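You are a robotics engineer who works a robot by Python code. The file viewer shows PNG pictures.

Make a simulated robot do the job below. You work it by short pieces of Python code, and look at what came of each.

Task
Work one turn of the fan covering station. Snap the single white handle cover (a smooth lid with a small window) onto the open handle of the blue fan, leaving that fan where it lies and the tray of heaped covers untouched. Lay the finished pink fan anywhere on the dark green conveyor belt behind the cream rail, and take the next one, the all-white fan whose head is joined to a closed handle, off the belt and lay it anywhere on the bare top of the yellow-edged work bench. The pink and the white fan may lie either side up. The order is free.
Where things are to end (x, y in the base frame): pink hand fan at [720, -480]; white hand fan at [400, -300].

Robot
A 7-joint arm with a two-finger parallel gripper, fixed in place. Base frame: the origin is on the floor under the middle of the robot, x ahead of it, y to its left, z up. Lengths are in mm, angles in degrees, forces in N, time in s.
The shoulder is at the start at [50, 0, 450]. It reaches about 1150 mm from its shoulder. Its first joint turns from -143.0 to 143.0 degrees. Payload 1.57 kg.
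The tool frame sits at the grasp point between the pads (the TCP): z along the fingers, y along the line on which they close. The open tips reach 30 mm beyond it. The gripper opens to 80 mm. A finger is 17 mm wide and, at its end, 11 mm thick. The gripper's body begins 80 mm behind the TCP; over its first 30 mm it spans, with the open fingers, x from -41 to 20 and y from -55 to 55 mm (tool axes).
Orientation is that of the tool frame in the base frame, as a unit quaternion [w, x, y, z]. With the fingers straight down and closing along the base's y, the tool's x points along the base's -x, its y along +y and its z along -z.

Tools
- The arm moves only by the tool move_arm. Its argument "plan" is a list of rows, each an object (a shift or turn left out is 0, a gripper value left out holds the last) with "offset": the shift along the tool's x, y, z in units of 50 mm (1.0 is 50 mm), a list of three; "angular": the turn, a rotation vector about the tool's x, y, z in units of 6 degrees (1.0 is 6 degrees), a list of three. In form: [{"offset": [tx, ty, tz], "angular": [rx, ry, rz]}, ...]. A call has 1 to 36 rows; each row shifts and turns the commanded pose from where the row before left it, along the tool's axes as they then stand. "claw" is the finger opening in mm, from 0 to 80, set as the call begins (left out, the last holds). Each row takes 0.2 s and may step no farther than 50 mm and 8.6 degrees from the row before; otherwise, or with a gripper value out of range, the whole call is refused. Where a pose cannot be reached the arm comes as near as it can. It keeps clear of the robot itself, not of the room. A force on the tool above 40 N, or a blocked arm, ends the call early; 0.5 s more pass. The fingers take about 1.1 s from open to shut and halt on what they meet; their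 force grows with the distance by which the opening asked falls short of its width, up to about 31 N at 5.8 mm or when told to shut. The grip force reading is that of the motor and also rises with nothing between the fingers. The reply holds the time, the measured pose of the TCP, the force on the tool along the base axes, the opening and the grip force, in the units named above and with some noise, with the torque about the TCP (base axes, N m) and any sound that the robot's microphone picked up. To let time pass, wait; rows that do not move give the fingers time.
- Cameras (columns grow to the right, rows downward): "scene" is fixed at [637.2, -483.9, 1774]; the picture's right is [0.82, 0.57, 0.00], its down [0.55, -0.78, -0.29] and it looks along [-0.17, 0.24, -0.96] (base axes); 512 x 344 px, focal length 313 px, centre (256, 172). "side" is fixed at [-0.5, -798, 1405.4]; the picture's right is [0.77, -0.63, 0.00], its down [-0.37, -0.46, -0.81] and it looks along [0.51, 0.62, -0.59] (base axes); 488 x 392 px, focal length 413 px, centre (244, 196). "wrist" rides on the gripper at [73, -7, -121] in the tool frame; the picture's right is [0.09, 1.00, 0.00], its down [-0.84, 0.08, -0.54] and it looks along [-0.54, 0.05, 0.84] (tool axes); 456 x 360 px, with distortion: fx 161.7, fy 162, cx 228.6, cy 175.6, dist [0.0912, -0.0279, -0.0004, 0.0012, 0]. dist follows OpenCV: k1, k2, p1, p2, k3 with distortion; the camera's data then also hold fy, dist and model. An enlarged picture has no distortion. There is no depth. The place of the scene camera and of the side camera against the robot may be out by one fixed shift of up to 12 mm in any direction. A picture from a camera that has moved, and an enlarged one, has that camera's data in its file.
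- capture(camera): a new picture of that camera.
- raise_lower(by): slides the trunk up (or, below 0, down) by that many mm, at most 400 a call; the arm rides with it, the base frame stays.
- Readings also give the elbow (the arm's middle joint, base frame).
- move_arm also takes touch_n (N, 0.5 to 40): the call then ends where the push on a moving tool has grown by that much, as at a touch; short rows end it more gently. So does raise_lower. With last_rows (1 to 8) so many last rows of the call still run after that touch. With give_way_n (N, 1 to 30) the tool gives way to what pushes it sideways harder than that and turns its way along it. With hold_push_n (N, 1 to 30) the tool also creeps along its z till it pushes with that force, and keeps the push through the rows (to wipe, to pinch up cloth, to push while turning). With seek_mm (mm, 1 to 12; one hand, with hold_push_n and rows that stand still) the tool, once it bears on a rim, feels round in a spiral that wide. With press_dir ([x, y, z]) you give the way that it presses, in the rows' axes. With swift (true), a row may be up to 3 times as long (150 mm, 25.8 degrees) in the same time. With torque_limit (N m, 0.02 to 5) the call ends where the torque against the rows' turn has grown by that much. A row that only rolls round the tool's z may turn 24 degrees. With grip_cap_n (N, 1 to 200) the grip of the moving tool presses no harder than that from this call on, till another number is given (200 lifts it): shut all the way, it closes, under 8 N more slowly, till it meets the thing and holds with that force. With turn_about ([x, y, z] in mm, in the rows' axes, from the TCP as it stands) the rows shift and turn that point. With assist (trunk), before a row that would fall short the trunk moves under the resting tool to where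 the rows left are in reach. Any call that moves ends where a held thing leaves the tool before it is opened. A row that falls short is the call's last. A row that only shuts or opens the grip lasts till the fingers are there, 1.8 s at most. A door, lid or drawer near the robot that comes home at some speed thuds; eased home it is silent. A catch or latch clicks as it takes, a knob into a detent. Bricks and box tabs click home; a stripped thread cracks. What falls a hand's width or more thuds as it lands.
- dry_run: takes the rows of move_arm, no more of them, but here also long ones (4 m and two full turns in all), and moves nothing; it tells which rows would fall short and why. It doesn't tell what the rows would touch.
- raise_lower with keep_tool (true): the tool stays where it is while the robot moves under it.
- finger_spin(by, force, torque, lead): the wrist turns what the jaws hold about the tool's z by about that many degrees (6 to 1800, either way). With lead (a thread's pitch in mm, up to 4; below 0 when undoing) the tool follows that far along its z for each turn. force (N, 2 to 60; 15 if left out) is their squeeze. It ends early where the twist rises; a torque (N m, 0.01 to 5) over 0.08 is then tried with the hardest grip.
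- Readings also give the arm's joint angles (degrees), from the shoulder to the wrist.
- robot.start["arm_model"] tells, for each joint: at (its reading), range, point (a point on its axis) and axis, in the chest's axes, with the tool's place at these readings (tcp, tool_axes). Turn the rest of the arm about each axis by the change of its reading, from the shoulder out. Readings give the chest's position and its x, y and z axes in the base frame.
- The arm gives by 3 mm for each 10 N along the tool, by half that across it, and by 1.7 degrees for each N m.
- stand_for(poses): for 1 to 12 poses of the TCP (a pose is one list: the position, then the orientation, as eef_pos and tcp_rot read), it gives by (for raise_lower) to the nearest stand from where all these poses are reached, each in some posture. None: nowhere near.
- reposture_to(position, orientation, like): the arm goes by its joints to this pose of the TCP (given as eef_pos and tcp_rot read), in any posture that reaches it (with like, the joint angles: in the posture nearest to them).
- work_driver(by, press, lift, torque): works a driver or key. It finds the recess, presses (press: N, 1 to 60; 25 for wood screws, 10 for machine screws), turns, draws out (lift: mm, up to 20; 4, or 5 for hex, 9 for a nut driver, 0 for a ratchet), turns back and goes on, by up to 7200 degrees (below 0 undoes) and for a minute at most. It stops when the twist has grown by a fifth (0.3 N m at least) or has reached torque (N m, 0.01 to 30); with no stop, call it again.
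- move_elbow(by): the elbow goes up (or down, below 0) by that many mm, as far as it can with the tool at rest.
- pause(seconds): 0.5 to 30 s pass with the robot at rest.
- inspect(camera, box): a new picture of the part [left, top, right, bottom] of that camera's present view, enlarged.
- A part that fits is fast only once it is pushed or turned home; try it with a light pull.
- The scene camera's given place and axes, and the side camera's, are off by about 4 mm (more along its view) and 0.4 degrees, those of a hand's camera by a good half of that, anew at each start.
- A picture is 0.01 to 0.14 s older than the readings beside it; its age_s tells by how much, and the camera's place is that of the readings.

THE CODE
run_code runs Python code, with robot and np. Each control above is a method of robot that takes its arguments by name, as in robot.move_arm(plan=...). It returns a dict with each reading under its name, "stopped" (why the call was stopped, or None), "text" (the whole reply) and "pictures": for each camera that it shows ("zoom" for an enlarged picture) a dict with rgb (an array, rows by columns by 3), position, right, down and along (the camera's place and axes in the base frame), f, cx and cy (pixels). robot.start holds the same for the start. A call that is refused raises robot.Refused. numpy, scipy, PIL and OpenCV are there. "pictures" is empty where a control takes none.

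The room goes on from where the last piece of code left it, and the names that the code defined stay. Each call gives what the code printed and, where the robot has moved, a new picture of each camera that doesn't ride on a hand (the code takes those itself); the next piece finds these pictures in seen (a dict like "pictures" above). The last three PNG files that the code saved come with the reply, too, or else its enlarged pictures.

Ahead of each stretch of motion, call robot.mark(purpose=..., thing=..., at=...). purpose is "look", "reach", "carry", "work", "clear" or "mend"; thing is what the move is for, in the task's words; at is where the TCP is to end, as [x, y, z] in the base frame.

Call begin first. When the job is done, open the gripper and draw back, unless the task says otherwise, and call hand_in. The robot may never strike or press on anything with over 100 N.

Request:
begin()

```text
The code runs in /workdir/runs/start0.
clock: 0.0
eef_pos: [483.6, 218.4, 735.6]
tcp_rot: [0.0, 0.0, 1.0, -0.001]
contact_force: [-1.2, -0.3, 0.0]
wrist_torque: [0.02, 0.02, -0.01]
width: 80.1
grasp_force: 0.0
joint angles: [-31.3, 5.8, 2.8, 15.8, -5.4, 33.1, 28.7]
elbow: [273.9, 102.3, 1019.9]
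trunk travel left (down, up): [-170.0, 40.0]
chest position: [0.5, 1.3, 535.5]
chest axes: [[1.0, 0.0, -0.0012], [0.0, 1.0, -0.0019], [0.0012, 0.0019, 1.0]]
at 0 s; pictures: scene, side
```

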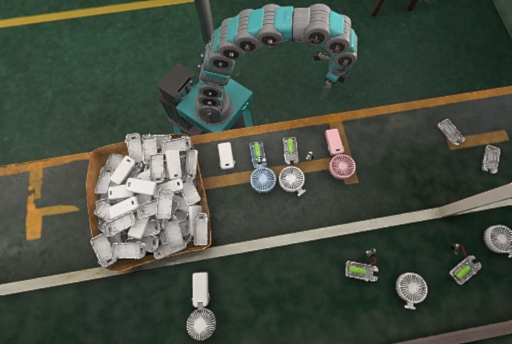

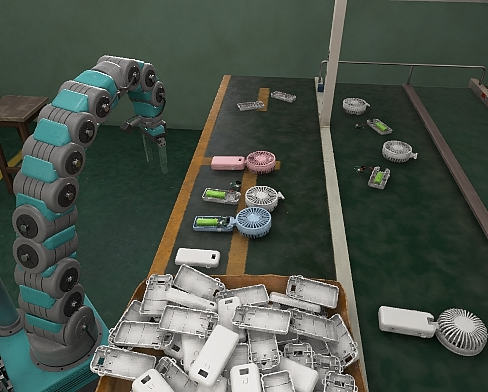

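```python
import json
for k,v in robot.start.items():
    if k not in('pictures',): print(k, v)
for k,p in robot.start['pictures'].items():
    print(k,{a:b for a,b in p.items() if a!='rgb'})
from PIL import Image
def save(p,name,s=1):
    im=Image.fromarray(p['rgb'])
    if s!=1: im=im.resize((int(im.width*s),int(im.height*s)),Image.LANCZOS)
    im.save(name)
r=robot.inspect(camera='scene',box=[200,115,370,215]); z1=r['pictures']['zoom']; save(z1,'z1.png')
print({a:b for a,b in z1.items() if a!='rgb'}, z1['rgb'].shape)
r=robot.inspect(camera='side',box=[160,135,310,285]); z2=r['pictures']['zoom']; save(z2,'z2.png')
r=robot.inspect(camera='side',box=[360,280,488,380]); z3=r['pictures']['zoom']; save(z3,'z3.png')
```

```text
stopped None
text clock: 0.0
eef_pos: [483.6, 218.4, 735.6]
tcp_rot: [0.0, 0.0, 1.0, -0.001]
contact_force: [-1.2, -0.3, 0.0]
wrist_torque: [0.02, 0.02, -0.01]
width: 80.1
grasp_force: 0.0
joint angles: [-31.3, 5.8, 2.8, 15.8, -5.4, 33.1, 28.7]
elbow: [273.9, 102.3, 1019.9]
trunk travel left (down, up): [-170.0, 40.0]
chest position: [0.5, 1.3, 535.5]
chest axes: [[1.0, 0.0, -0.0012], [0.0, 1.0, -0.0019], [0.0012, 0.0019, 1.0]]
clock 0.0
eef_pos [483.6, 218.4, 735.6]
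tcp_rot [0.0, 0.0, 1.0, -0.001]
contact_force [-1.2, -0.3, 0.0]
wrist_torque [0.02, 0.02, -0.01]
width 80.1
grasp_force 0.0
joint angles [-31.3, 5.8, 2.8, 15.8, -5.4, 33.1, 28.7]
elbow [273.9, 102.3, 1019.9]
trunk travel left (down, up) [-170.0, 40.0]
chest position [0.5, 1.3, 535.5]
chest axes [[1.0, 0.0, -0.0012], [0.0, 1.0, -0.0019], [0.0012, 0.0019, 1.0]]
arm_model {'at': [-31.29, 5.79, 2.83, 15.8, -5.45, 33.1, 28.69], 'range': [[-141.0, 141.0], [-24.0, 37.0], [-36.0, 36.0], [-17.0, 37.0], [-164.0, 164.0], [-39.0, 39.0], [-172.0, 172.0]], 'point': [[49.4, -0.9, -84.7], [67.7, 10.0, 142.5], [106.1, 29.0, 279.9], [272.5, 100.8, 485.9], [334.8, 134.9, 497.7], [481.8, 215.6, 418.9], [481.8, 215.7, 358.9]], 'axis': [[0.0012, 0.0019, -1.0], [-1.558, 2.5637, 0.0029], [1.6319, 0.9924, -0.5934], [-1.9668, 3.4622, 0.381], [0.8654, 0.4736, 0.1637], [-1.4409, 2.6313, 0.0048], [0.0013, 0.0025, -1.0]], 'slides': [False, False, False, False, False, False, False], 'tcp': [482.1, 216.1, 203.9], 'tool_axes': [[-1.0, -0.0003, -0.0013], [-0.0003, 1.0, 0.0025], [0.0013, 0.0025, -1.0]]}
scene {'position': array([ 637.2, -483.9, 1774. ]), 'right': array([0.8207, 0.5713, 0.    ]), 'down': array([ 0.5461, -0.7844, -0.2941]), 'along': array([-0.168 ,  0.2413, -0.9558]), 'f': 313.1, 'cx': 256.0, 'cy': 172.0, 'age_s': 0.033}
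wrist {'position': array([413.3, 211.4, 857.9]), 'right': array([-9.350e-02,  9.956e-01, -9.000e-04]), 'down': array([0.8377, 0.0791, 0.5403]), 'along': array([ 0.5381,  0.0497, -0.8415]), 'f': 161.7, 'cx': 228.6, 'cy': 175.6, 'fy': 162.0, 'dist': array([ 0.0912, -0.0279, -0.0004,  0.0012,  0.    ]), 'model': 'radial', 'age_s': 0.03}
side {'position': array([-5.0000e-01, -7.9800e+02,  1.4054e+03]), 'right': array([ 0.7741, -0.6331,  0.    ]), 'down': array([-0.3749, -0.4583, -0.8058]), 'along': array([ 0.5102,  0.6238, -0.5921]), 'f': 413.2, 'cx': 244.0, 'cy': 196.0, 'age_s': 0.018}
{'position': array([ 637.2, -483.9, 1774. ]), 'right': array([0.8207, 0.5713, 0.    ]), 'down': array([ 0.5461, -0.7844, -0.2941]), 'along': array([-0.168 ,  0.2413, -0.9558]), 'f': 943.1, 'cx': 168.7, 'cy': 193.1, 'age_s': 0.033} (344, 512, 3)
at 0 s; pictures: z1.png, z2.png, z3.png
```

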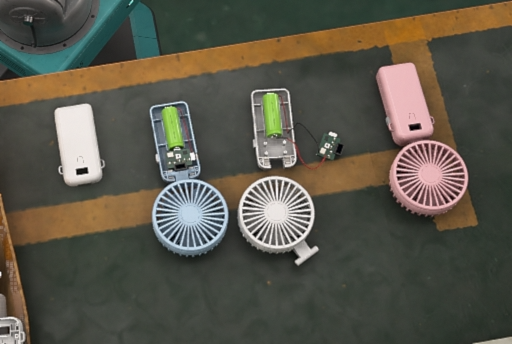

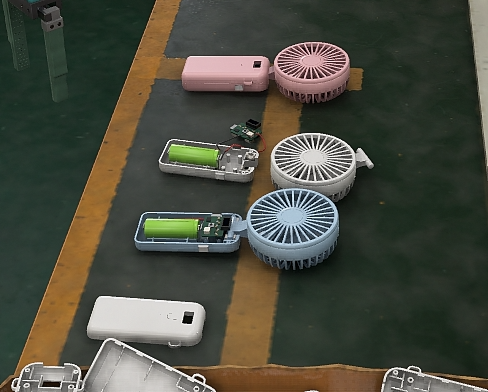

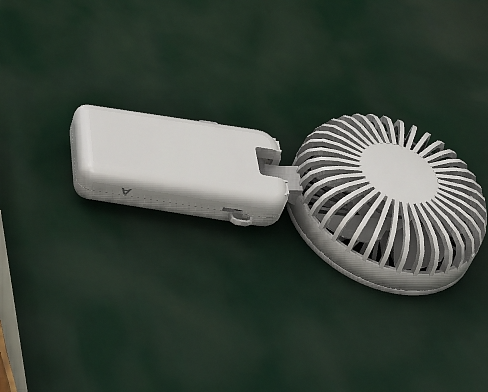

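```python
import cv2
def ray(p,u,v):
    if 'dist' in p:
        K=np.array([[p['f'],0,p['cx']],[0,p.get('fy',p['f']),p['cy']],[0,0,1]])
        x,y=cv2.undistortPoints(np.array([[[u,v]]],float),K,np.array(p['dist']))[0,0]
    else:
        x=(u-p['cx'])/p['f']; y=(v-p['cy'])/p['f']
    d=np.array(p['along'])+x*np.array(p['right'])+y*np.array(p['down'])
    return np.array(p['position'],float), d/np.linalg.norm(d)
def onz(p,u,v,z):
    o,d=ray(p,u,v); return o+d*(z-o[2])/d[2]
def proj(p,X):
    d=np.atleast_2d(X)-np.array(p['position'])
    z=d@np.array(p['along']); x=d@np.array(p['right'])/z; y=d@np.array(p['down'])/z
    if 'dist' in p:
        k1,k2,p1,p2,k3=p['dist']; r2=x*x+y*y; k=1+k1*r2+k2*r2*r2+k3*r2**3
        x,y=x*k+2*p1*x*y+p2*(r2+2*x*x), y*k+p1*(r2+2*y*y)+2*p2*x*y
    return np.c_[p['cx']+p['f']*x,p['cy']+p.get('fy',p['f'])*y]
def tri(*obs):
    A=np.zeros((3,3));b=np.zeros(3);rs=[]
    for p,u,v in obs:
        o,d=ray(p,u,v);M=np.eye(3)-np.outer(d,d);A+=M;b+=M@o;rs.append((o,M))
    X=np.linalg.solve(A,b)
    return X,[np.linalg.norm(M@(X-o)) for o,M in rs]
def zoom(cam,box,name=None,s=2):
    p=robot.inspect(camera=cam,box=box)['pictures']['zoom']
    if name: save(p,name,s)
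    return p
np.set_printoptions(precision=2,suppress=True)
sA=zoom('scene',[205,132,290,189],'sA.png')
dA=zoom('side',[168,205,249,270],'dA.png')
```

```text
at 0 s; pictures: sA.png, dA.png
```

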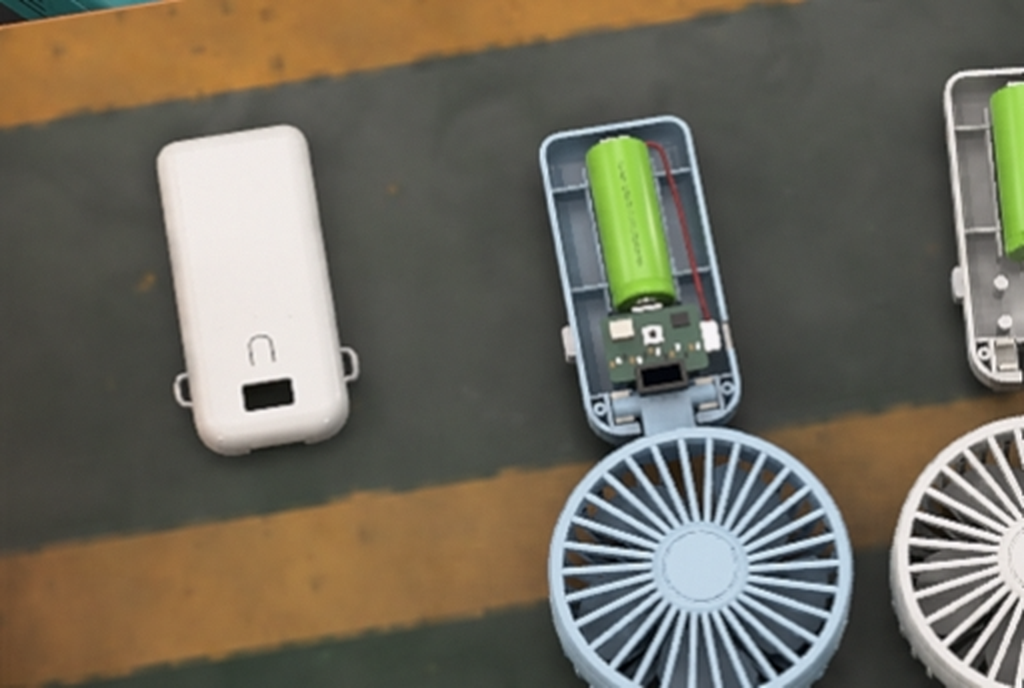

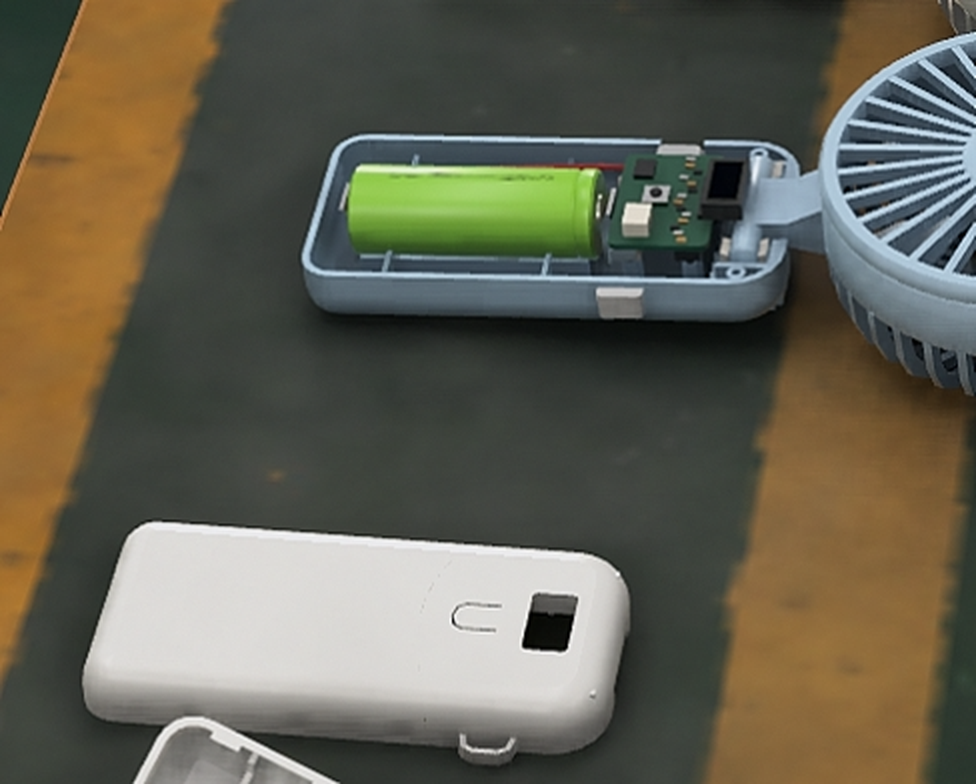

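```python
def T(pa,a,pb,b,s=2): 
    X,e=tri((pa,a[0]/s,a[1]/s),(pb,b[0]/s,b[1]/s)); return X,round(e[0]*2,1)
print('win c',T(sA,(268,394),dA,(550,622)))
print('win c1',T(sA,(242,385),dA,(522,649)))
print('win c2',T(sA,(291,377),dA,(532,593)))
print('win c3',T(sA,(294,405),dA,(578,595)))
print('win c4',T(sA,(246,412),dA,(569,652)))
print('loop',T(sA,(178,390),dA,(487,752)))
print('screw L',T(sA,(601,409),dA,(736,272)))
print('screw R',T(sA,(728,386),dA,(759,153)))
print('button',T(sA,(653,334),dA,(656,191)))
print('white blk',T(sA,(621,328),dA,(637,212)))
print('display',T(sA,(662,375),dA,(725,180)))
print('spot',T(sA,(393,188),dA,(275,475)))
sB=zoom('scene',[300,122,390,183],'sB.png')
dB=zoom('side',[203,128,284,193],'dB.png')
```

```text
win c (array([ 361.13, -259.02,  764.3 ]), np.float64(10.5))
win c1 (array([ 353.41, -261.01,  763.91]), np.float64(10.5))
win c2 (array([ 363.2 , -250.95,  764.04]), np.float64(11.0))
win c3 (array([ 369.01, -257.3 ,  764.73]), np.float64(11.1))
win c4 (array([ 359.32, -267.  ,  764.15]), np.float64(10.1))
loop (array([ 337.54, -271.32,  756.52]), np.float64(9.7))
screw L (array([ 441.87, -210.29,  770.95]), np.float64(11.5))
screw R (array([ 467.38, -184.54,  771.32]), np.float64(11.3))
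button (array([ 441.82, -184.77,  774.91]), np.float64(11.7))
white blk (array([ 433.85, -189.06,  776.6 ]), np.float64(11.4))
display (array([ 451.59, -194.48,  778.87]), np.float64(11.6))
spot (array([ 350.08, -184.83,  753.1 ]), np.float64(11.2))
at 0 s; pictures: sB.png, dB.png
```

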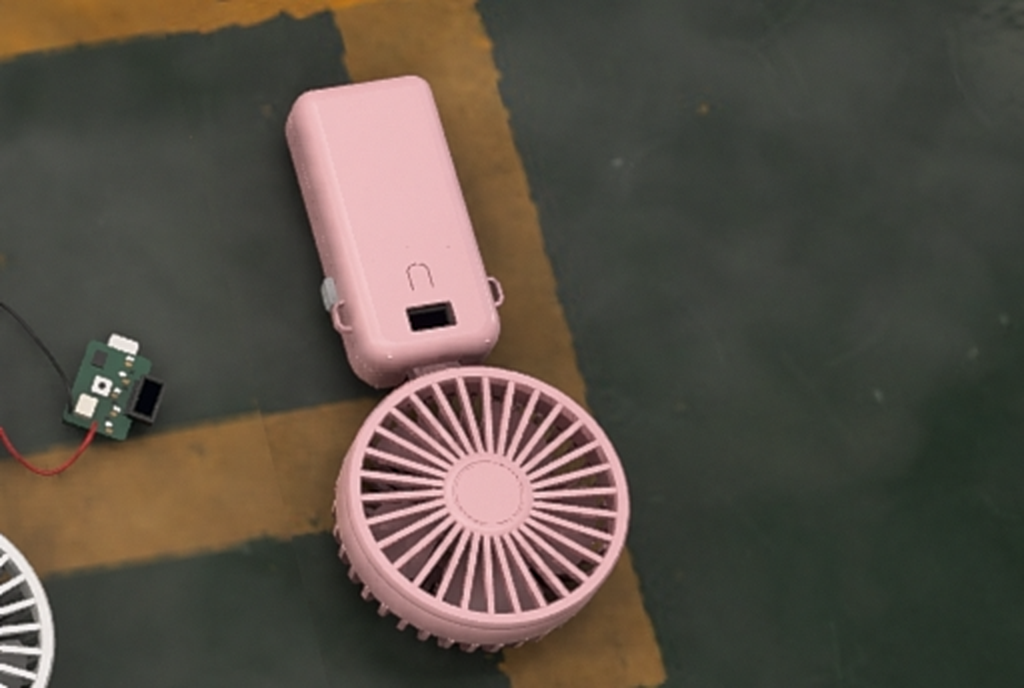

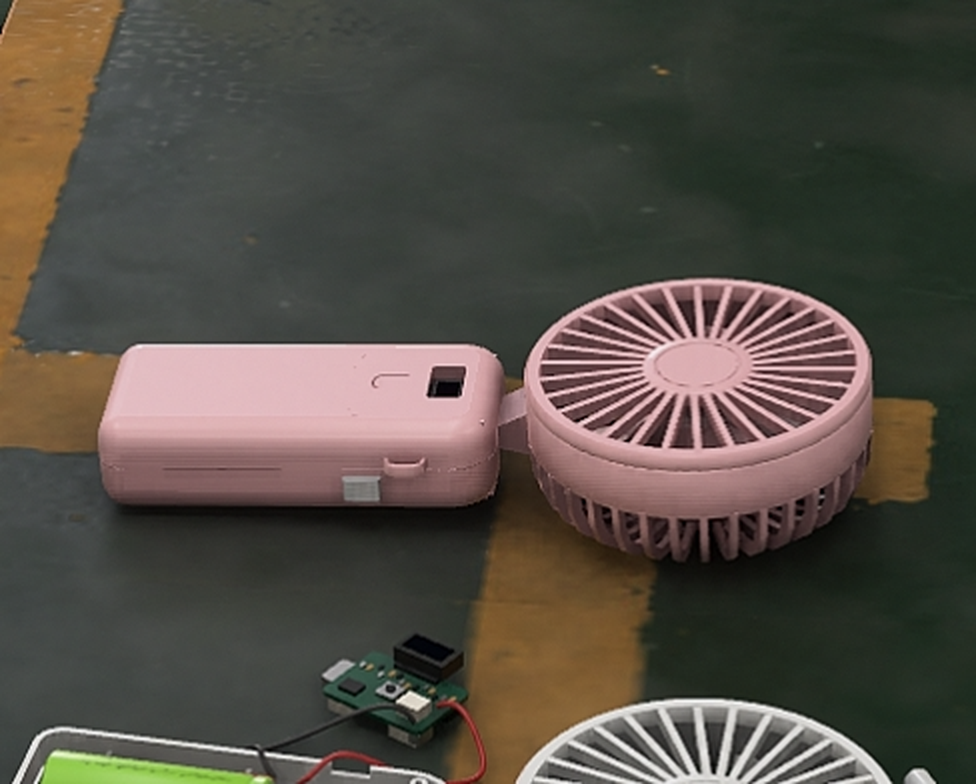

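```python
sC=zoom('scene',[143,266,259,344],'sC.png')
dC=zoom('side',[372,283,488,376],'dC.png')
w0=robot.capture(camera='wrist')['pictures']['wrist']; save(w0,'w0.png',2)
```

```text
at 0 s; pictures: sC.png, dC.png, w0.png
```

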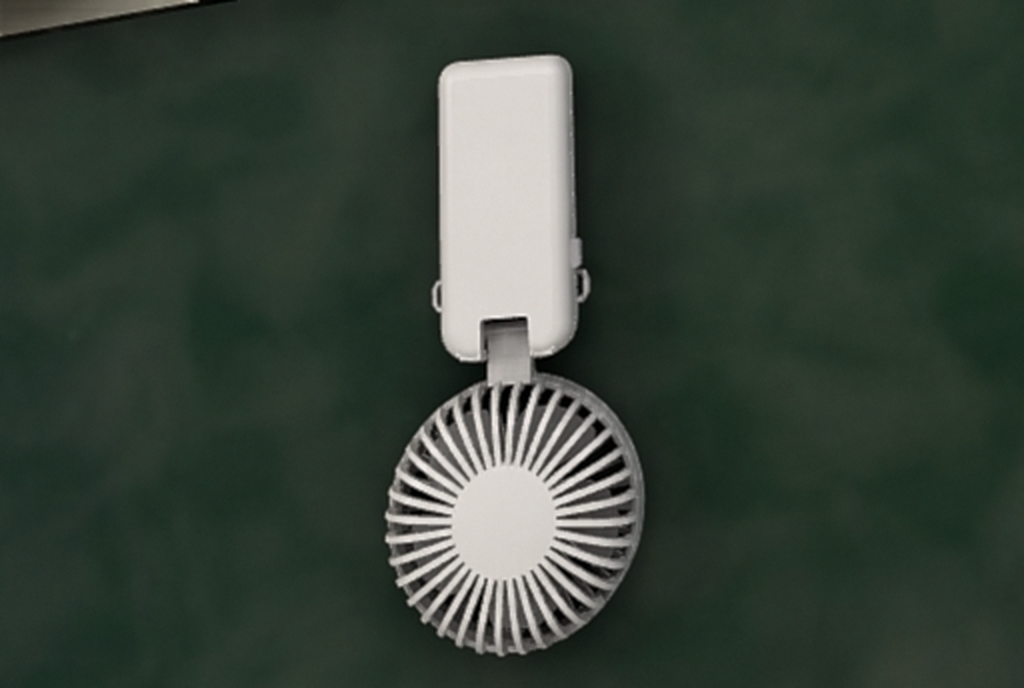

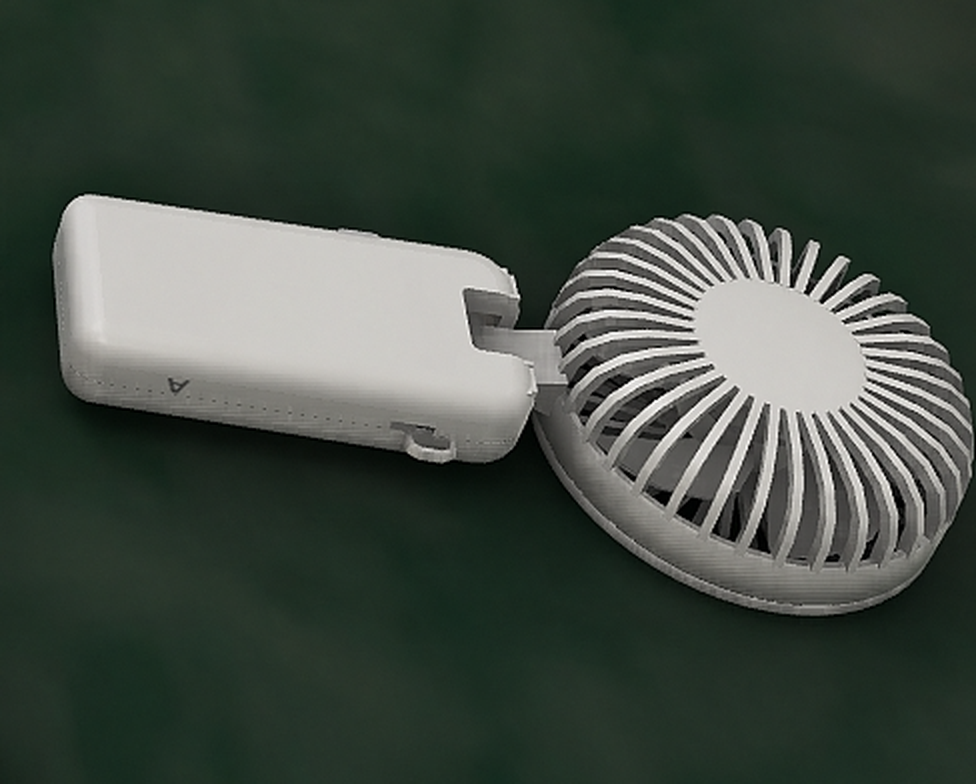

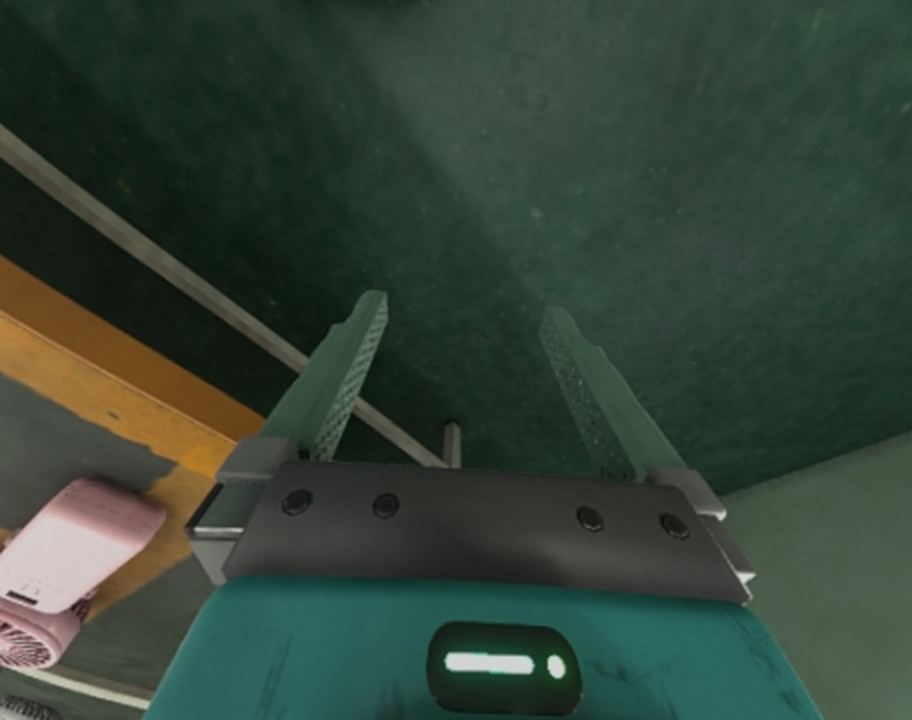

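```python
from scipy.spatial.transform import Rotation as Rot
from PIL import ImageDraw
def Rq(q): return Rot.from_quat([q[1],q[2],q[3],q[0]]).as_matrix()
def qR(R): 
    x,y,z,w=Rot.from_matrix(R).as_quat(); return [w,x,y,z]
def overlay(p,polys,name,s=2,cols=None):
    im=Image.fromarray(p['rgb']); im=im.resize((int(im.width*s),int(im.height*s)),Image.LANCZOS); d=ImageDraw.Draw(im)
    for i,P in enumerate(polys):
        uv=proj(p,np.array(P))*s; c=(cols[i] if cols else 'red')
        if len(uv)==1: u,v=uv[0]; d.ellipse([u-2,v-2,u+2,v+2],outline=c)
        else: d.line([tuple(a) for a in uv],fill=c,width=1)
    im.save(name)
def fingers(r):
    P=np.array(r['eef_pos']);R=Rq(r['tcp_rot']);w=r['width']/2;out=[]
    for s in(1,-1):
        out.append([P+R@np.array(a) for a in [(-8.5,s*w,30),(8.5,s*w,30),(8.5,s*(w+11),30),(-8.5,s*(w+11),30),(-8.5,s*w,30)]])
    return out
sG=zoom('scene',[295,52,380,109]); dG=zoom('side',[112,112,193,177])
overlay(sG,fingers(robot.start),'sG.png'); overlay(dG,fingers(robot.start),'dG.png'); overlay(w0,fingers(robot.start),'w0.png')
```

```text
at 0 s; pictures: sG.png, dG.png, w0.png
```

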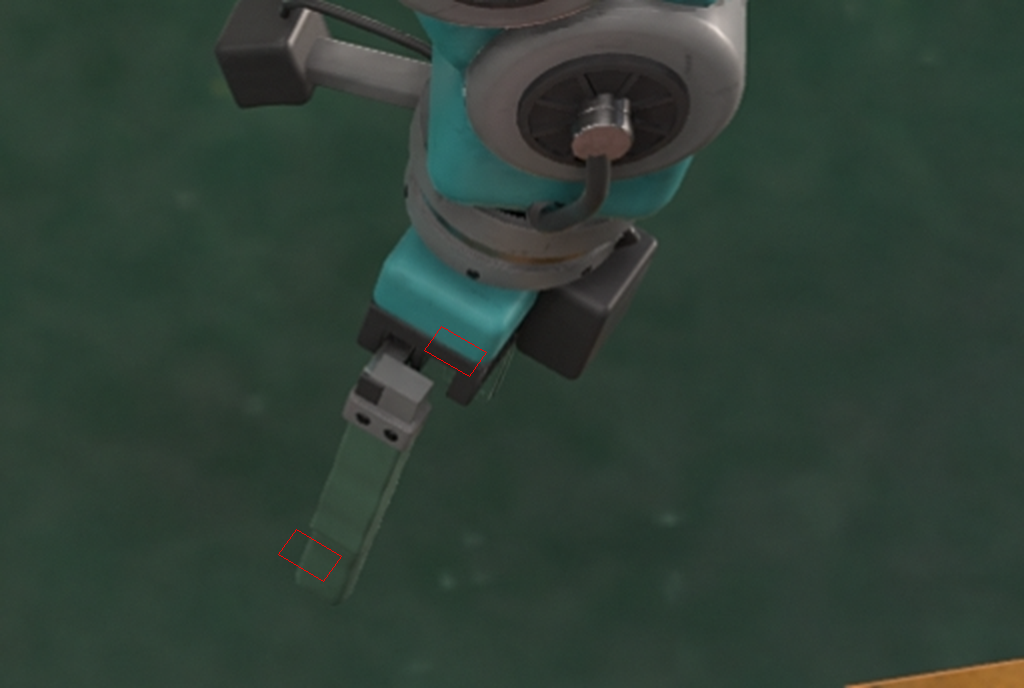

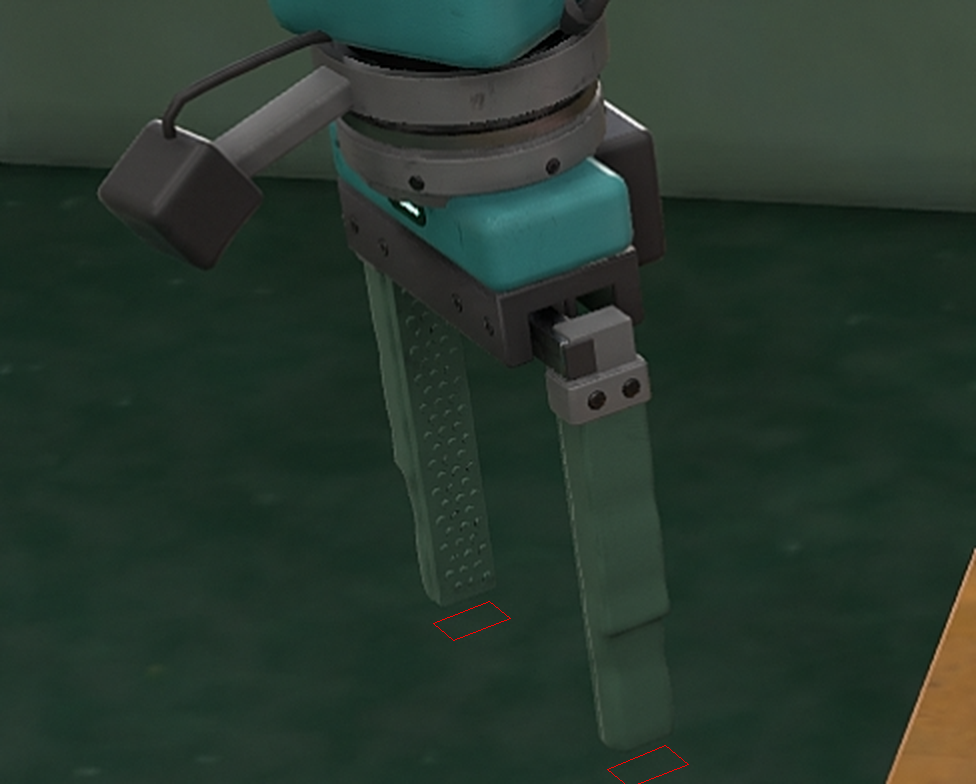

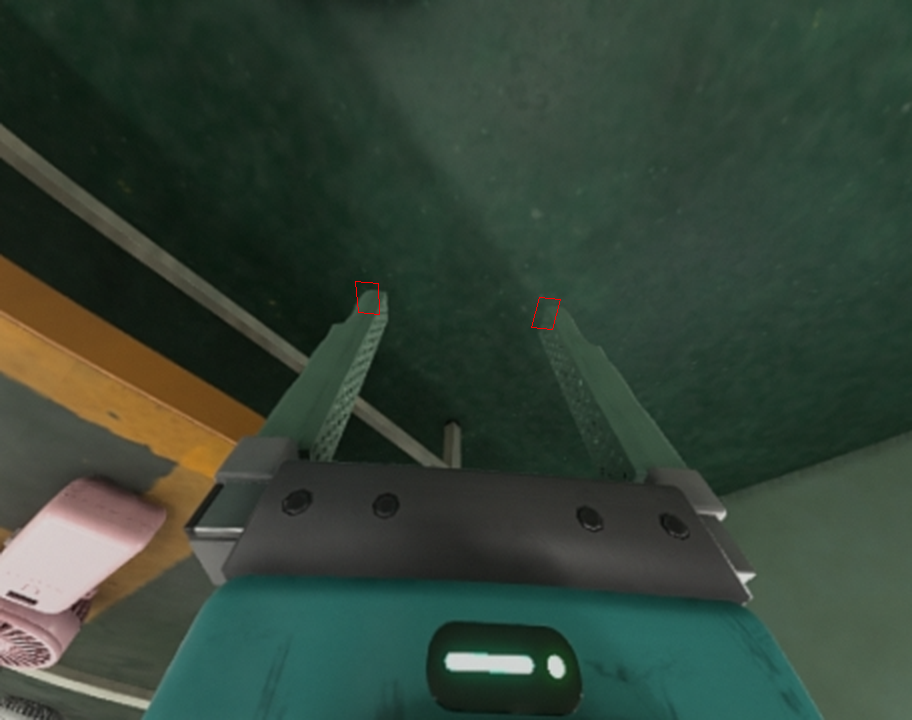

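```python
wG=zoom('wrist',[140,110,330,260]); print({a:b for a,b in wG.items() if a!='rgb'},wG['rgb'].shape)
def gam(p,g=0.6):
    q=dict(p); q['rgb']=(255*(p['rgb']/255.)**g).astype(np.uint8); return q
overlay(gam(wG),fingers(robot.start),'wG.png')
wG1=zoom('wrist',[150,130,226,190]);overlay(gam(wG1),fingers(robot.start),'wG1.png')
wG2=zoom('wrist',[245,138,321,198]);overlay(gam(wG2),fingers(robot.start),'wG2.png')
```

```text
{'position': array([413.3, 211.4, 857.9]), 'right': array([-0.09,  1.  , -0.  ]), 'down': array([0.84, 0.08, 0.54]), 'along': array([ 0.54,  0.05, -0.84]), 'f': 395.4, 'cx': 213.8, 'cy': 157.8, 'age_s': 0.03} (360, 456, 3)
at 0 s; pictures: wG.png, wG1.png, wG2.png
```

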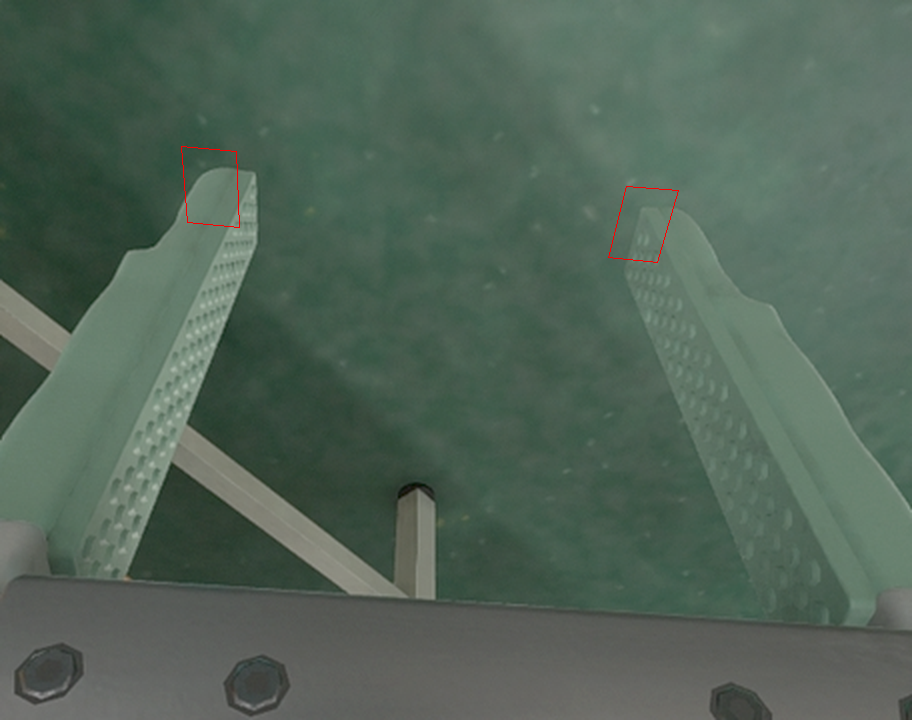

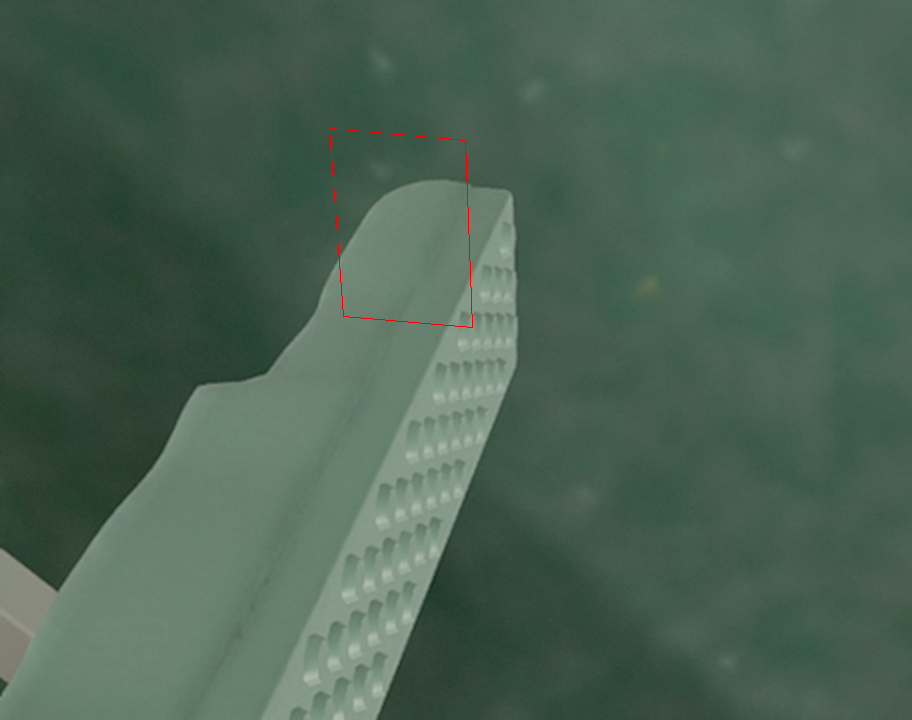

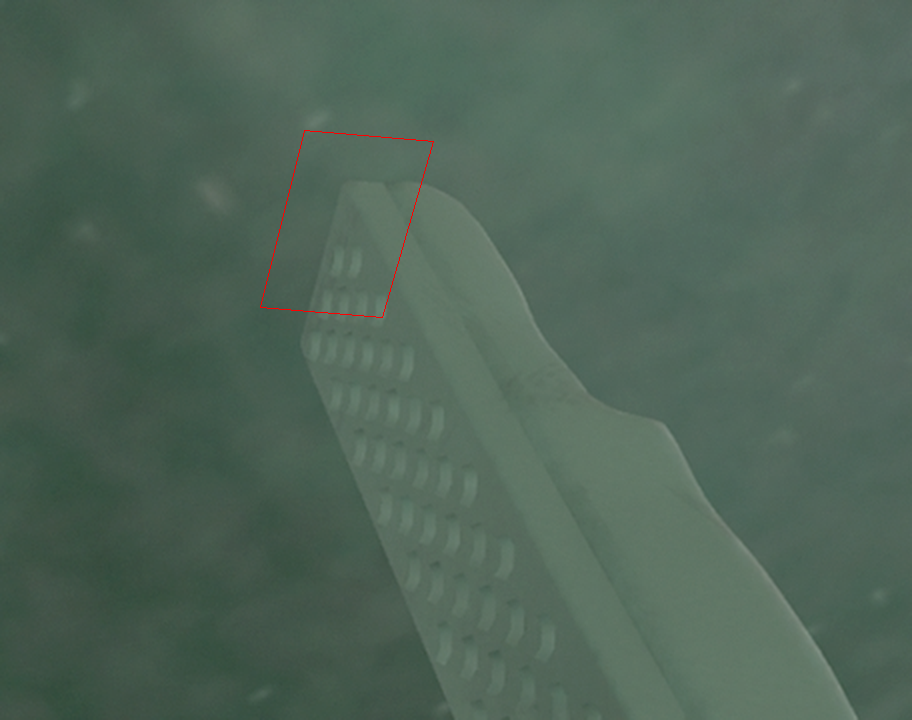

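```python
from scipy.optimize import least_squares
def tag(p,cam,r=None):
    p['cam']=cam
    if r is not None: p['P']=np.array(r['eef_pos'],float); p['R']=Rq(r['tcp_rot'])
    return p
for p in (sA,sB,sC,sG): tag(p,'scene',robot.start)
for p in (dA,dB,dC,dG): tag(p,'side',robot.start)
for p in (wG,wG1,wG2,w0): tag(p,'wrist',robot.start)
CAL={c:np.zeros(6) for c in('scene','side','wrist')}
def cor(p,cal=None):
    c=(cal or CAL)[p['cam']]
    M=np.c_[p['right'],p['down'],p['along']]
    q=dict(p); q['position']=np.array(p['position'])+M@c[:3]
    M2=M@Rot.from_rotvec(np.radians(c[3:])).as_matrix()
    q['right'],q['down'],q['along']=M2.T
    return q
OBS={}  # name -> list of (pic,u,v)
def ob(name,p,uv,s=2): OBS.setdefault(name,[]).append((p,uv[0]/s,uv[1]/s))
KN=[]   # (pic,u,v,toolpoint,sigma mm)
def kn(p,uv,tp,sg,s=2): KN.append((p,uv[0]/s,uv[1]/s,np.array(tp,float),sg))
for n,a,b in [('w1',(242,385),(522,649)),('w2',(291,377),(532,593)),('w3',(294,405),(578,595)),('w4',(246,412),(569,652)),('scrL',(601,409),(736,272)),('scrR',(728,386),(759,153)),('btn',(653,334),(656,191)),('spot',(393,188),(275,475))]:
    ob(n,sA,a);ob(n,dA,b)
for n,a,b in [('pwin',(430,316),(446,382)),('phub',(490,492),(698,363)),('spot2',(703,108),(660,70)),('spot3',(618,162),(624,148))]:
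    ob(n,sB,a);ob(n,dB,b)
for n,a,b in [('whub',(504,521),(779,345)),('wn1',(481,320),(473,347)),('wn2',(527,316),(463,288))]:
    ob(n,sC,a);ob(n,dC,b)
kn(wG1,(514.5,281),(0,-40.05,30),0.3); kn(wG2,(321.5,266),(0,40.05,30),0.3)
kn(dG,(467,596),(0,40.05,30),1.0); kn(sG,(355,583),(-8,-40.05,30),1.5)
def bundle(verbose=True):
    names=[n for n in OBS if len(OBS[n])>1]
    X0=[tri(*[(cor(p),u,v) for p,u,v in OBS[n]])[0] for n in names]
    cams=list(CAL)
    x0=np.r_[np.concatenate([CAL[c] for c in cams]),np.ravel(X0)]
    def err(q,u,v,X):
        d=(X-q['position'])@q['along']
        return (proj(q,X)[0]-[u,v])*d/q['f']
    def res(x,show=False):
        cal={c:x[6*i:6*i+6] for i,c in enumerate(cams)}; X=x[18:].reshape(-1,3); out=[];cache={}
        def C(p):
            if id(p) not in cache: cache[id(p)]=cor(p,cal)
            return cache[id(p)]
        for c in cams:
            out+=list(cal[c]/([2.5,2.5,3,.25,.25,.25] if c=='wrist' else [7,7,9,.4,.4,.4]))
        for n,Xi in zip(names,X):
            es=[err(C(p),u,v,Xi) for p,u,v in OBS[n]]
            for e in es: out+=list(e/0.4)
            if show: print(n,Xi,[round(float(np.linalg.norm(e)),1) for e in es])
        for p,u,v,tp,sg in KN:
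            e=err(C(p),u,v,p['P']+p['R']@tp); out+=list(e/sg)
            if show: print('kn',p['cam'],e)
        return np.array(out)
    s=least_squares(res,x0)
    for i,c in enumerate(cams): CAL[c]=s.x[6*i:6*i+6]
    if verbose: res(s.x,True); print(CAL)
    return dict(zip(names,s.x[18:].reshape(-1,3)))
PT=bundle()
def ortho(p,z,x0,x1,y0,y1,res):
    xs=np.arange(x0,x1,res); ys=np.arange(y1,y0,-res); XX,YY=np.meshgrid(xs,ys)
    uv=proj(cor(p),np.c_[XX.ravel(),YY.ravel(),np.full(XX.size,z)])-0.5
    return cv2.remap(p['rgb'],uv[:,0].reshape(XX.shape).astype('f4'),uv[:,1].reshape(XX.shape).astype('f4'),cv2.INTER_CUBIC)
def orthog(p,z,x0,x1,y0,y1,res,name,step=100):
    im=Image.fromarray(ortho(p,z,x0,x1,y0,y1,res)); d=ImageDraw.Draw(im)
    for x in range(int(np.ceil(x0/step)*step),int(x1),step): d.line([((x-x0)/res,0),((x-x0)/res,im.height)],fill=(255,255,0)); d.text(((x-x0)/res+2,2),str(x))
    for y in range(int(np.ceil(y0/step)*step),int(y1),step): d.line([(0,(y1-y)/res),(im.width,(y1-y)/res)],fill=(255,255,0)); d.text((2,(y1-y)/res+2),str(y))
    im.save(name)
sF=tag(zoom('scene',[90,100,452,344]),'scene')
orthog(sF,752,100,1000,-800,150,1,'map.png')
```

```text
w1 [ 374.13 -214.89  818.01] [1.4, 1.4]
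w2 [ 381.37 -206.91  817.83] [0.9, 0.9]
w3 [ 385.98 -211.89  819.12] [0.6, 0.6]
w4 [ 378.82 -219.61  819.02] [1.3, 1.3]
scrL [ 440.52 -174.74  824.41] [2.2, 2.2]
scrR [ 459.46 -154.43  824.31] [2.9, 2.9]
btn [ 439.94 -154.27  825.13] [2.3, 2.3]
spot [ 369.7  -154.62  804.3 ] [2.7, 2.7]
pwin [589.77 -10.69 828.12] [9.6, 9.6]
phub [621.35 -46.52 841.96] [11.9, 11.9]
spot2 [627.17  11.75 888.13] [11.5, 11.6]
spot3 [616.16   1.21 876.73] [7.5, 7.6]
whub [ 559.63 -537.21  883.79] [1.5, 1.4]
wn1 [ 527.95 -508.31  872.07] [0.6, 0.6]
wn2 [ 536.19 -501.11  872.85] [0.2, 0.2]
kn wrist [-0.04  0.02]
kn wrist [-0.01 -0.07]
kn side [-9.23  2.86]
kn scene [19.68 11.91]
{'scene': array([ 20.57,   8.89, 216.56,   4.41,  -0.22,   0.46]), 'side': array([-48.09, -44.39, 217.9 ,  -0.16,   1.01,  -6.52]), 'wrist': array([-3.28, -3.36, -0.85,  0.1 , -0.1 , -0.06])}
at 0 s; pictures: map.png
```

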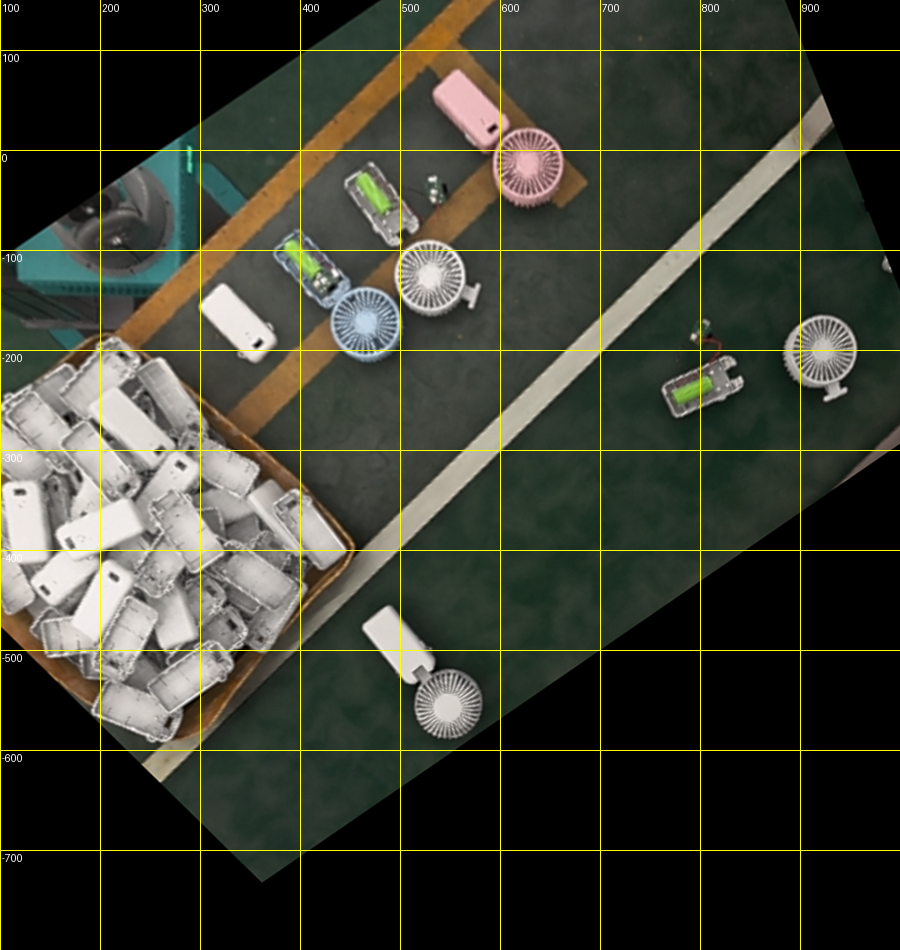

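```python
del OBS['spot2'],OBS['spot3']
for c in CAL: CAL[c]=np.zeros(6)
PT=bundle()
sF=tag(robot.capture(camera='scene')['pictures']['scene'],'scene')
orthog(sF,752,100,1000,-800,150,1,'map.png')
```

```text
w1 [ 349.92 -260.9   760.03] [0.1, 0.1]
w2 [ 359.71 -250.81  760.12] [0.1, 0.1]
w3 [ 365.55 -257.15  760.79] [0.2, 0.2]
w4 [ 355.85 -266.89  760.26] [0.3, 0.3]
scrL [ 438.47 -209.97  766.83] [0.0, 0.0]
scrR [ 463.98 -184.15  767.12] [0.2, 0.2]
btn [ 438.38 -184.42  770.81] [0.1, 0.1]
spot [ 346.45 -184.61  749.19] [0.0, 0.0]
pwin [638.22  -4.   777.39] [0.1, 0.1]
phub [681.11 -46.11 786.19] [0.1, 0.1]
whub [ 590.58 -698.02  785.29] [0.1, 0.1]
wn1 [ 546.23 -655.81  778.28] [0.1, 0.1]
wn2 [ 558.08 -646.11  778.51] [0.0, 0.0]
kn wrist [-0.04  0.02]
kn wrist [-0.01 -0.07]
kn side [0.26 0.18]
kn scene [-0.2  -0.77]
{'scene': array([-1.97, -1.24,  2.81,  0.28, -0.04, -0.27]), 'side': array([-1.  ,  0.87, -1.35, -0.32,  0.2 , -0.05]), 'wrist': array([-3.28, -3.36, -0.85,  0.1 , -0.1 , -0.06])}
at 0 s; pictures: map.png
```

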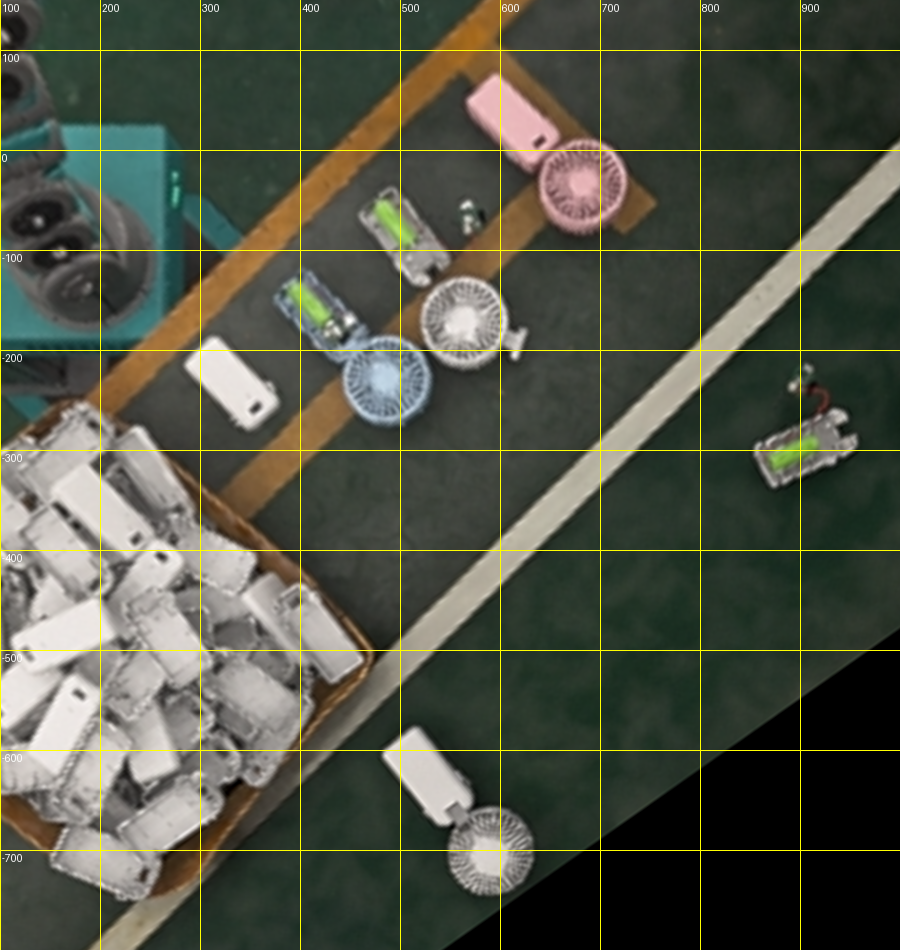

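```python
def Rz(a): return Rot.from_euler('z',a,degrees=True).as_matrix()
def lortho(p,c,yaw,a0=-65,a1=65,b0=-35,b1=35,res=0.125,R=None,step=10,g=1):
    R=Rz(yaw) if R is None else R
    xs=np.arange(a0,a1,res)+res/2; ys=np.arange(b1,b0,-res)-res/2; XX,YY=np.meshgrid(xs,ys)
    X=np.c_[XX.ravel(),YY.ravel(),np.zeros(XX.size)]@R.T+np.array(c)
    uv=proj(cor(p),X)-0.5
    im=Image.fromarray(cv2.remap(gam(p,g)['rgb'],uv[:,0].reshape(XX.shape).astype('f4'),uv[:,1].reshape(XX.shape).astype('f4'),cv2.INTER_CUBIC))
    d=ImageDraw.Draw(im)
    if step:
      for x in range(int(np.ceil(a0/step)*step),int(a1),step):
        d.text(((x-a0)/res+2,2),str(x),fill='yellow')
        for y in range(int(np.ceil(b0/step)*step),int(b1),step):
            u,v=(x-a0)/res,(b1-y)/res; d.line([(u-3,v),(u+3,v)],fill='red'); d.line([(u,v-3),(u,v+3)],fill='red')
            if x==0: d.text((2,v),str(y),fill='yellow')
    return im
def stack(ims,name):
    W=max(i.width for i in ims);H=sum(i.height for i in ims);o=Image.new('RGB',(W,H));y=0
    for i in ims:o.paste(i,(0,y));y+=i.height
    o.save(name)
stack([lortho(p,(422,-168,766.5),-45) for p in (sA,dA)],'o1.png')
stack([lortho(p,(333,-235,752),-48) for p in (sA,dA)],'o2.png')
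```

```text
at 0 s; pictures: o1.png, o2.png
```

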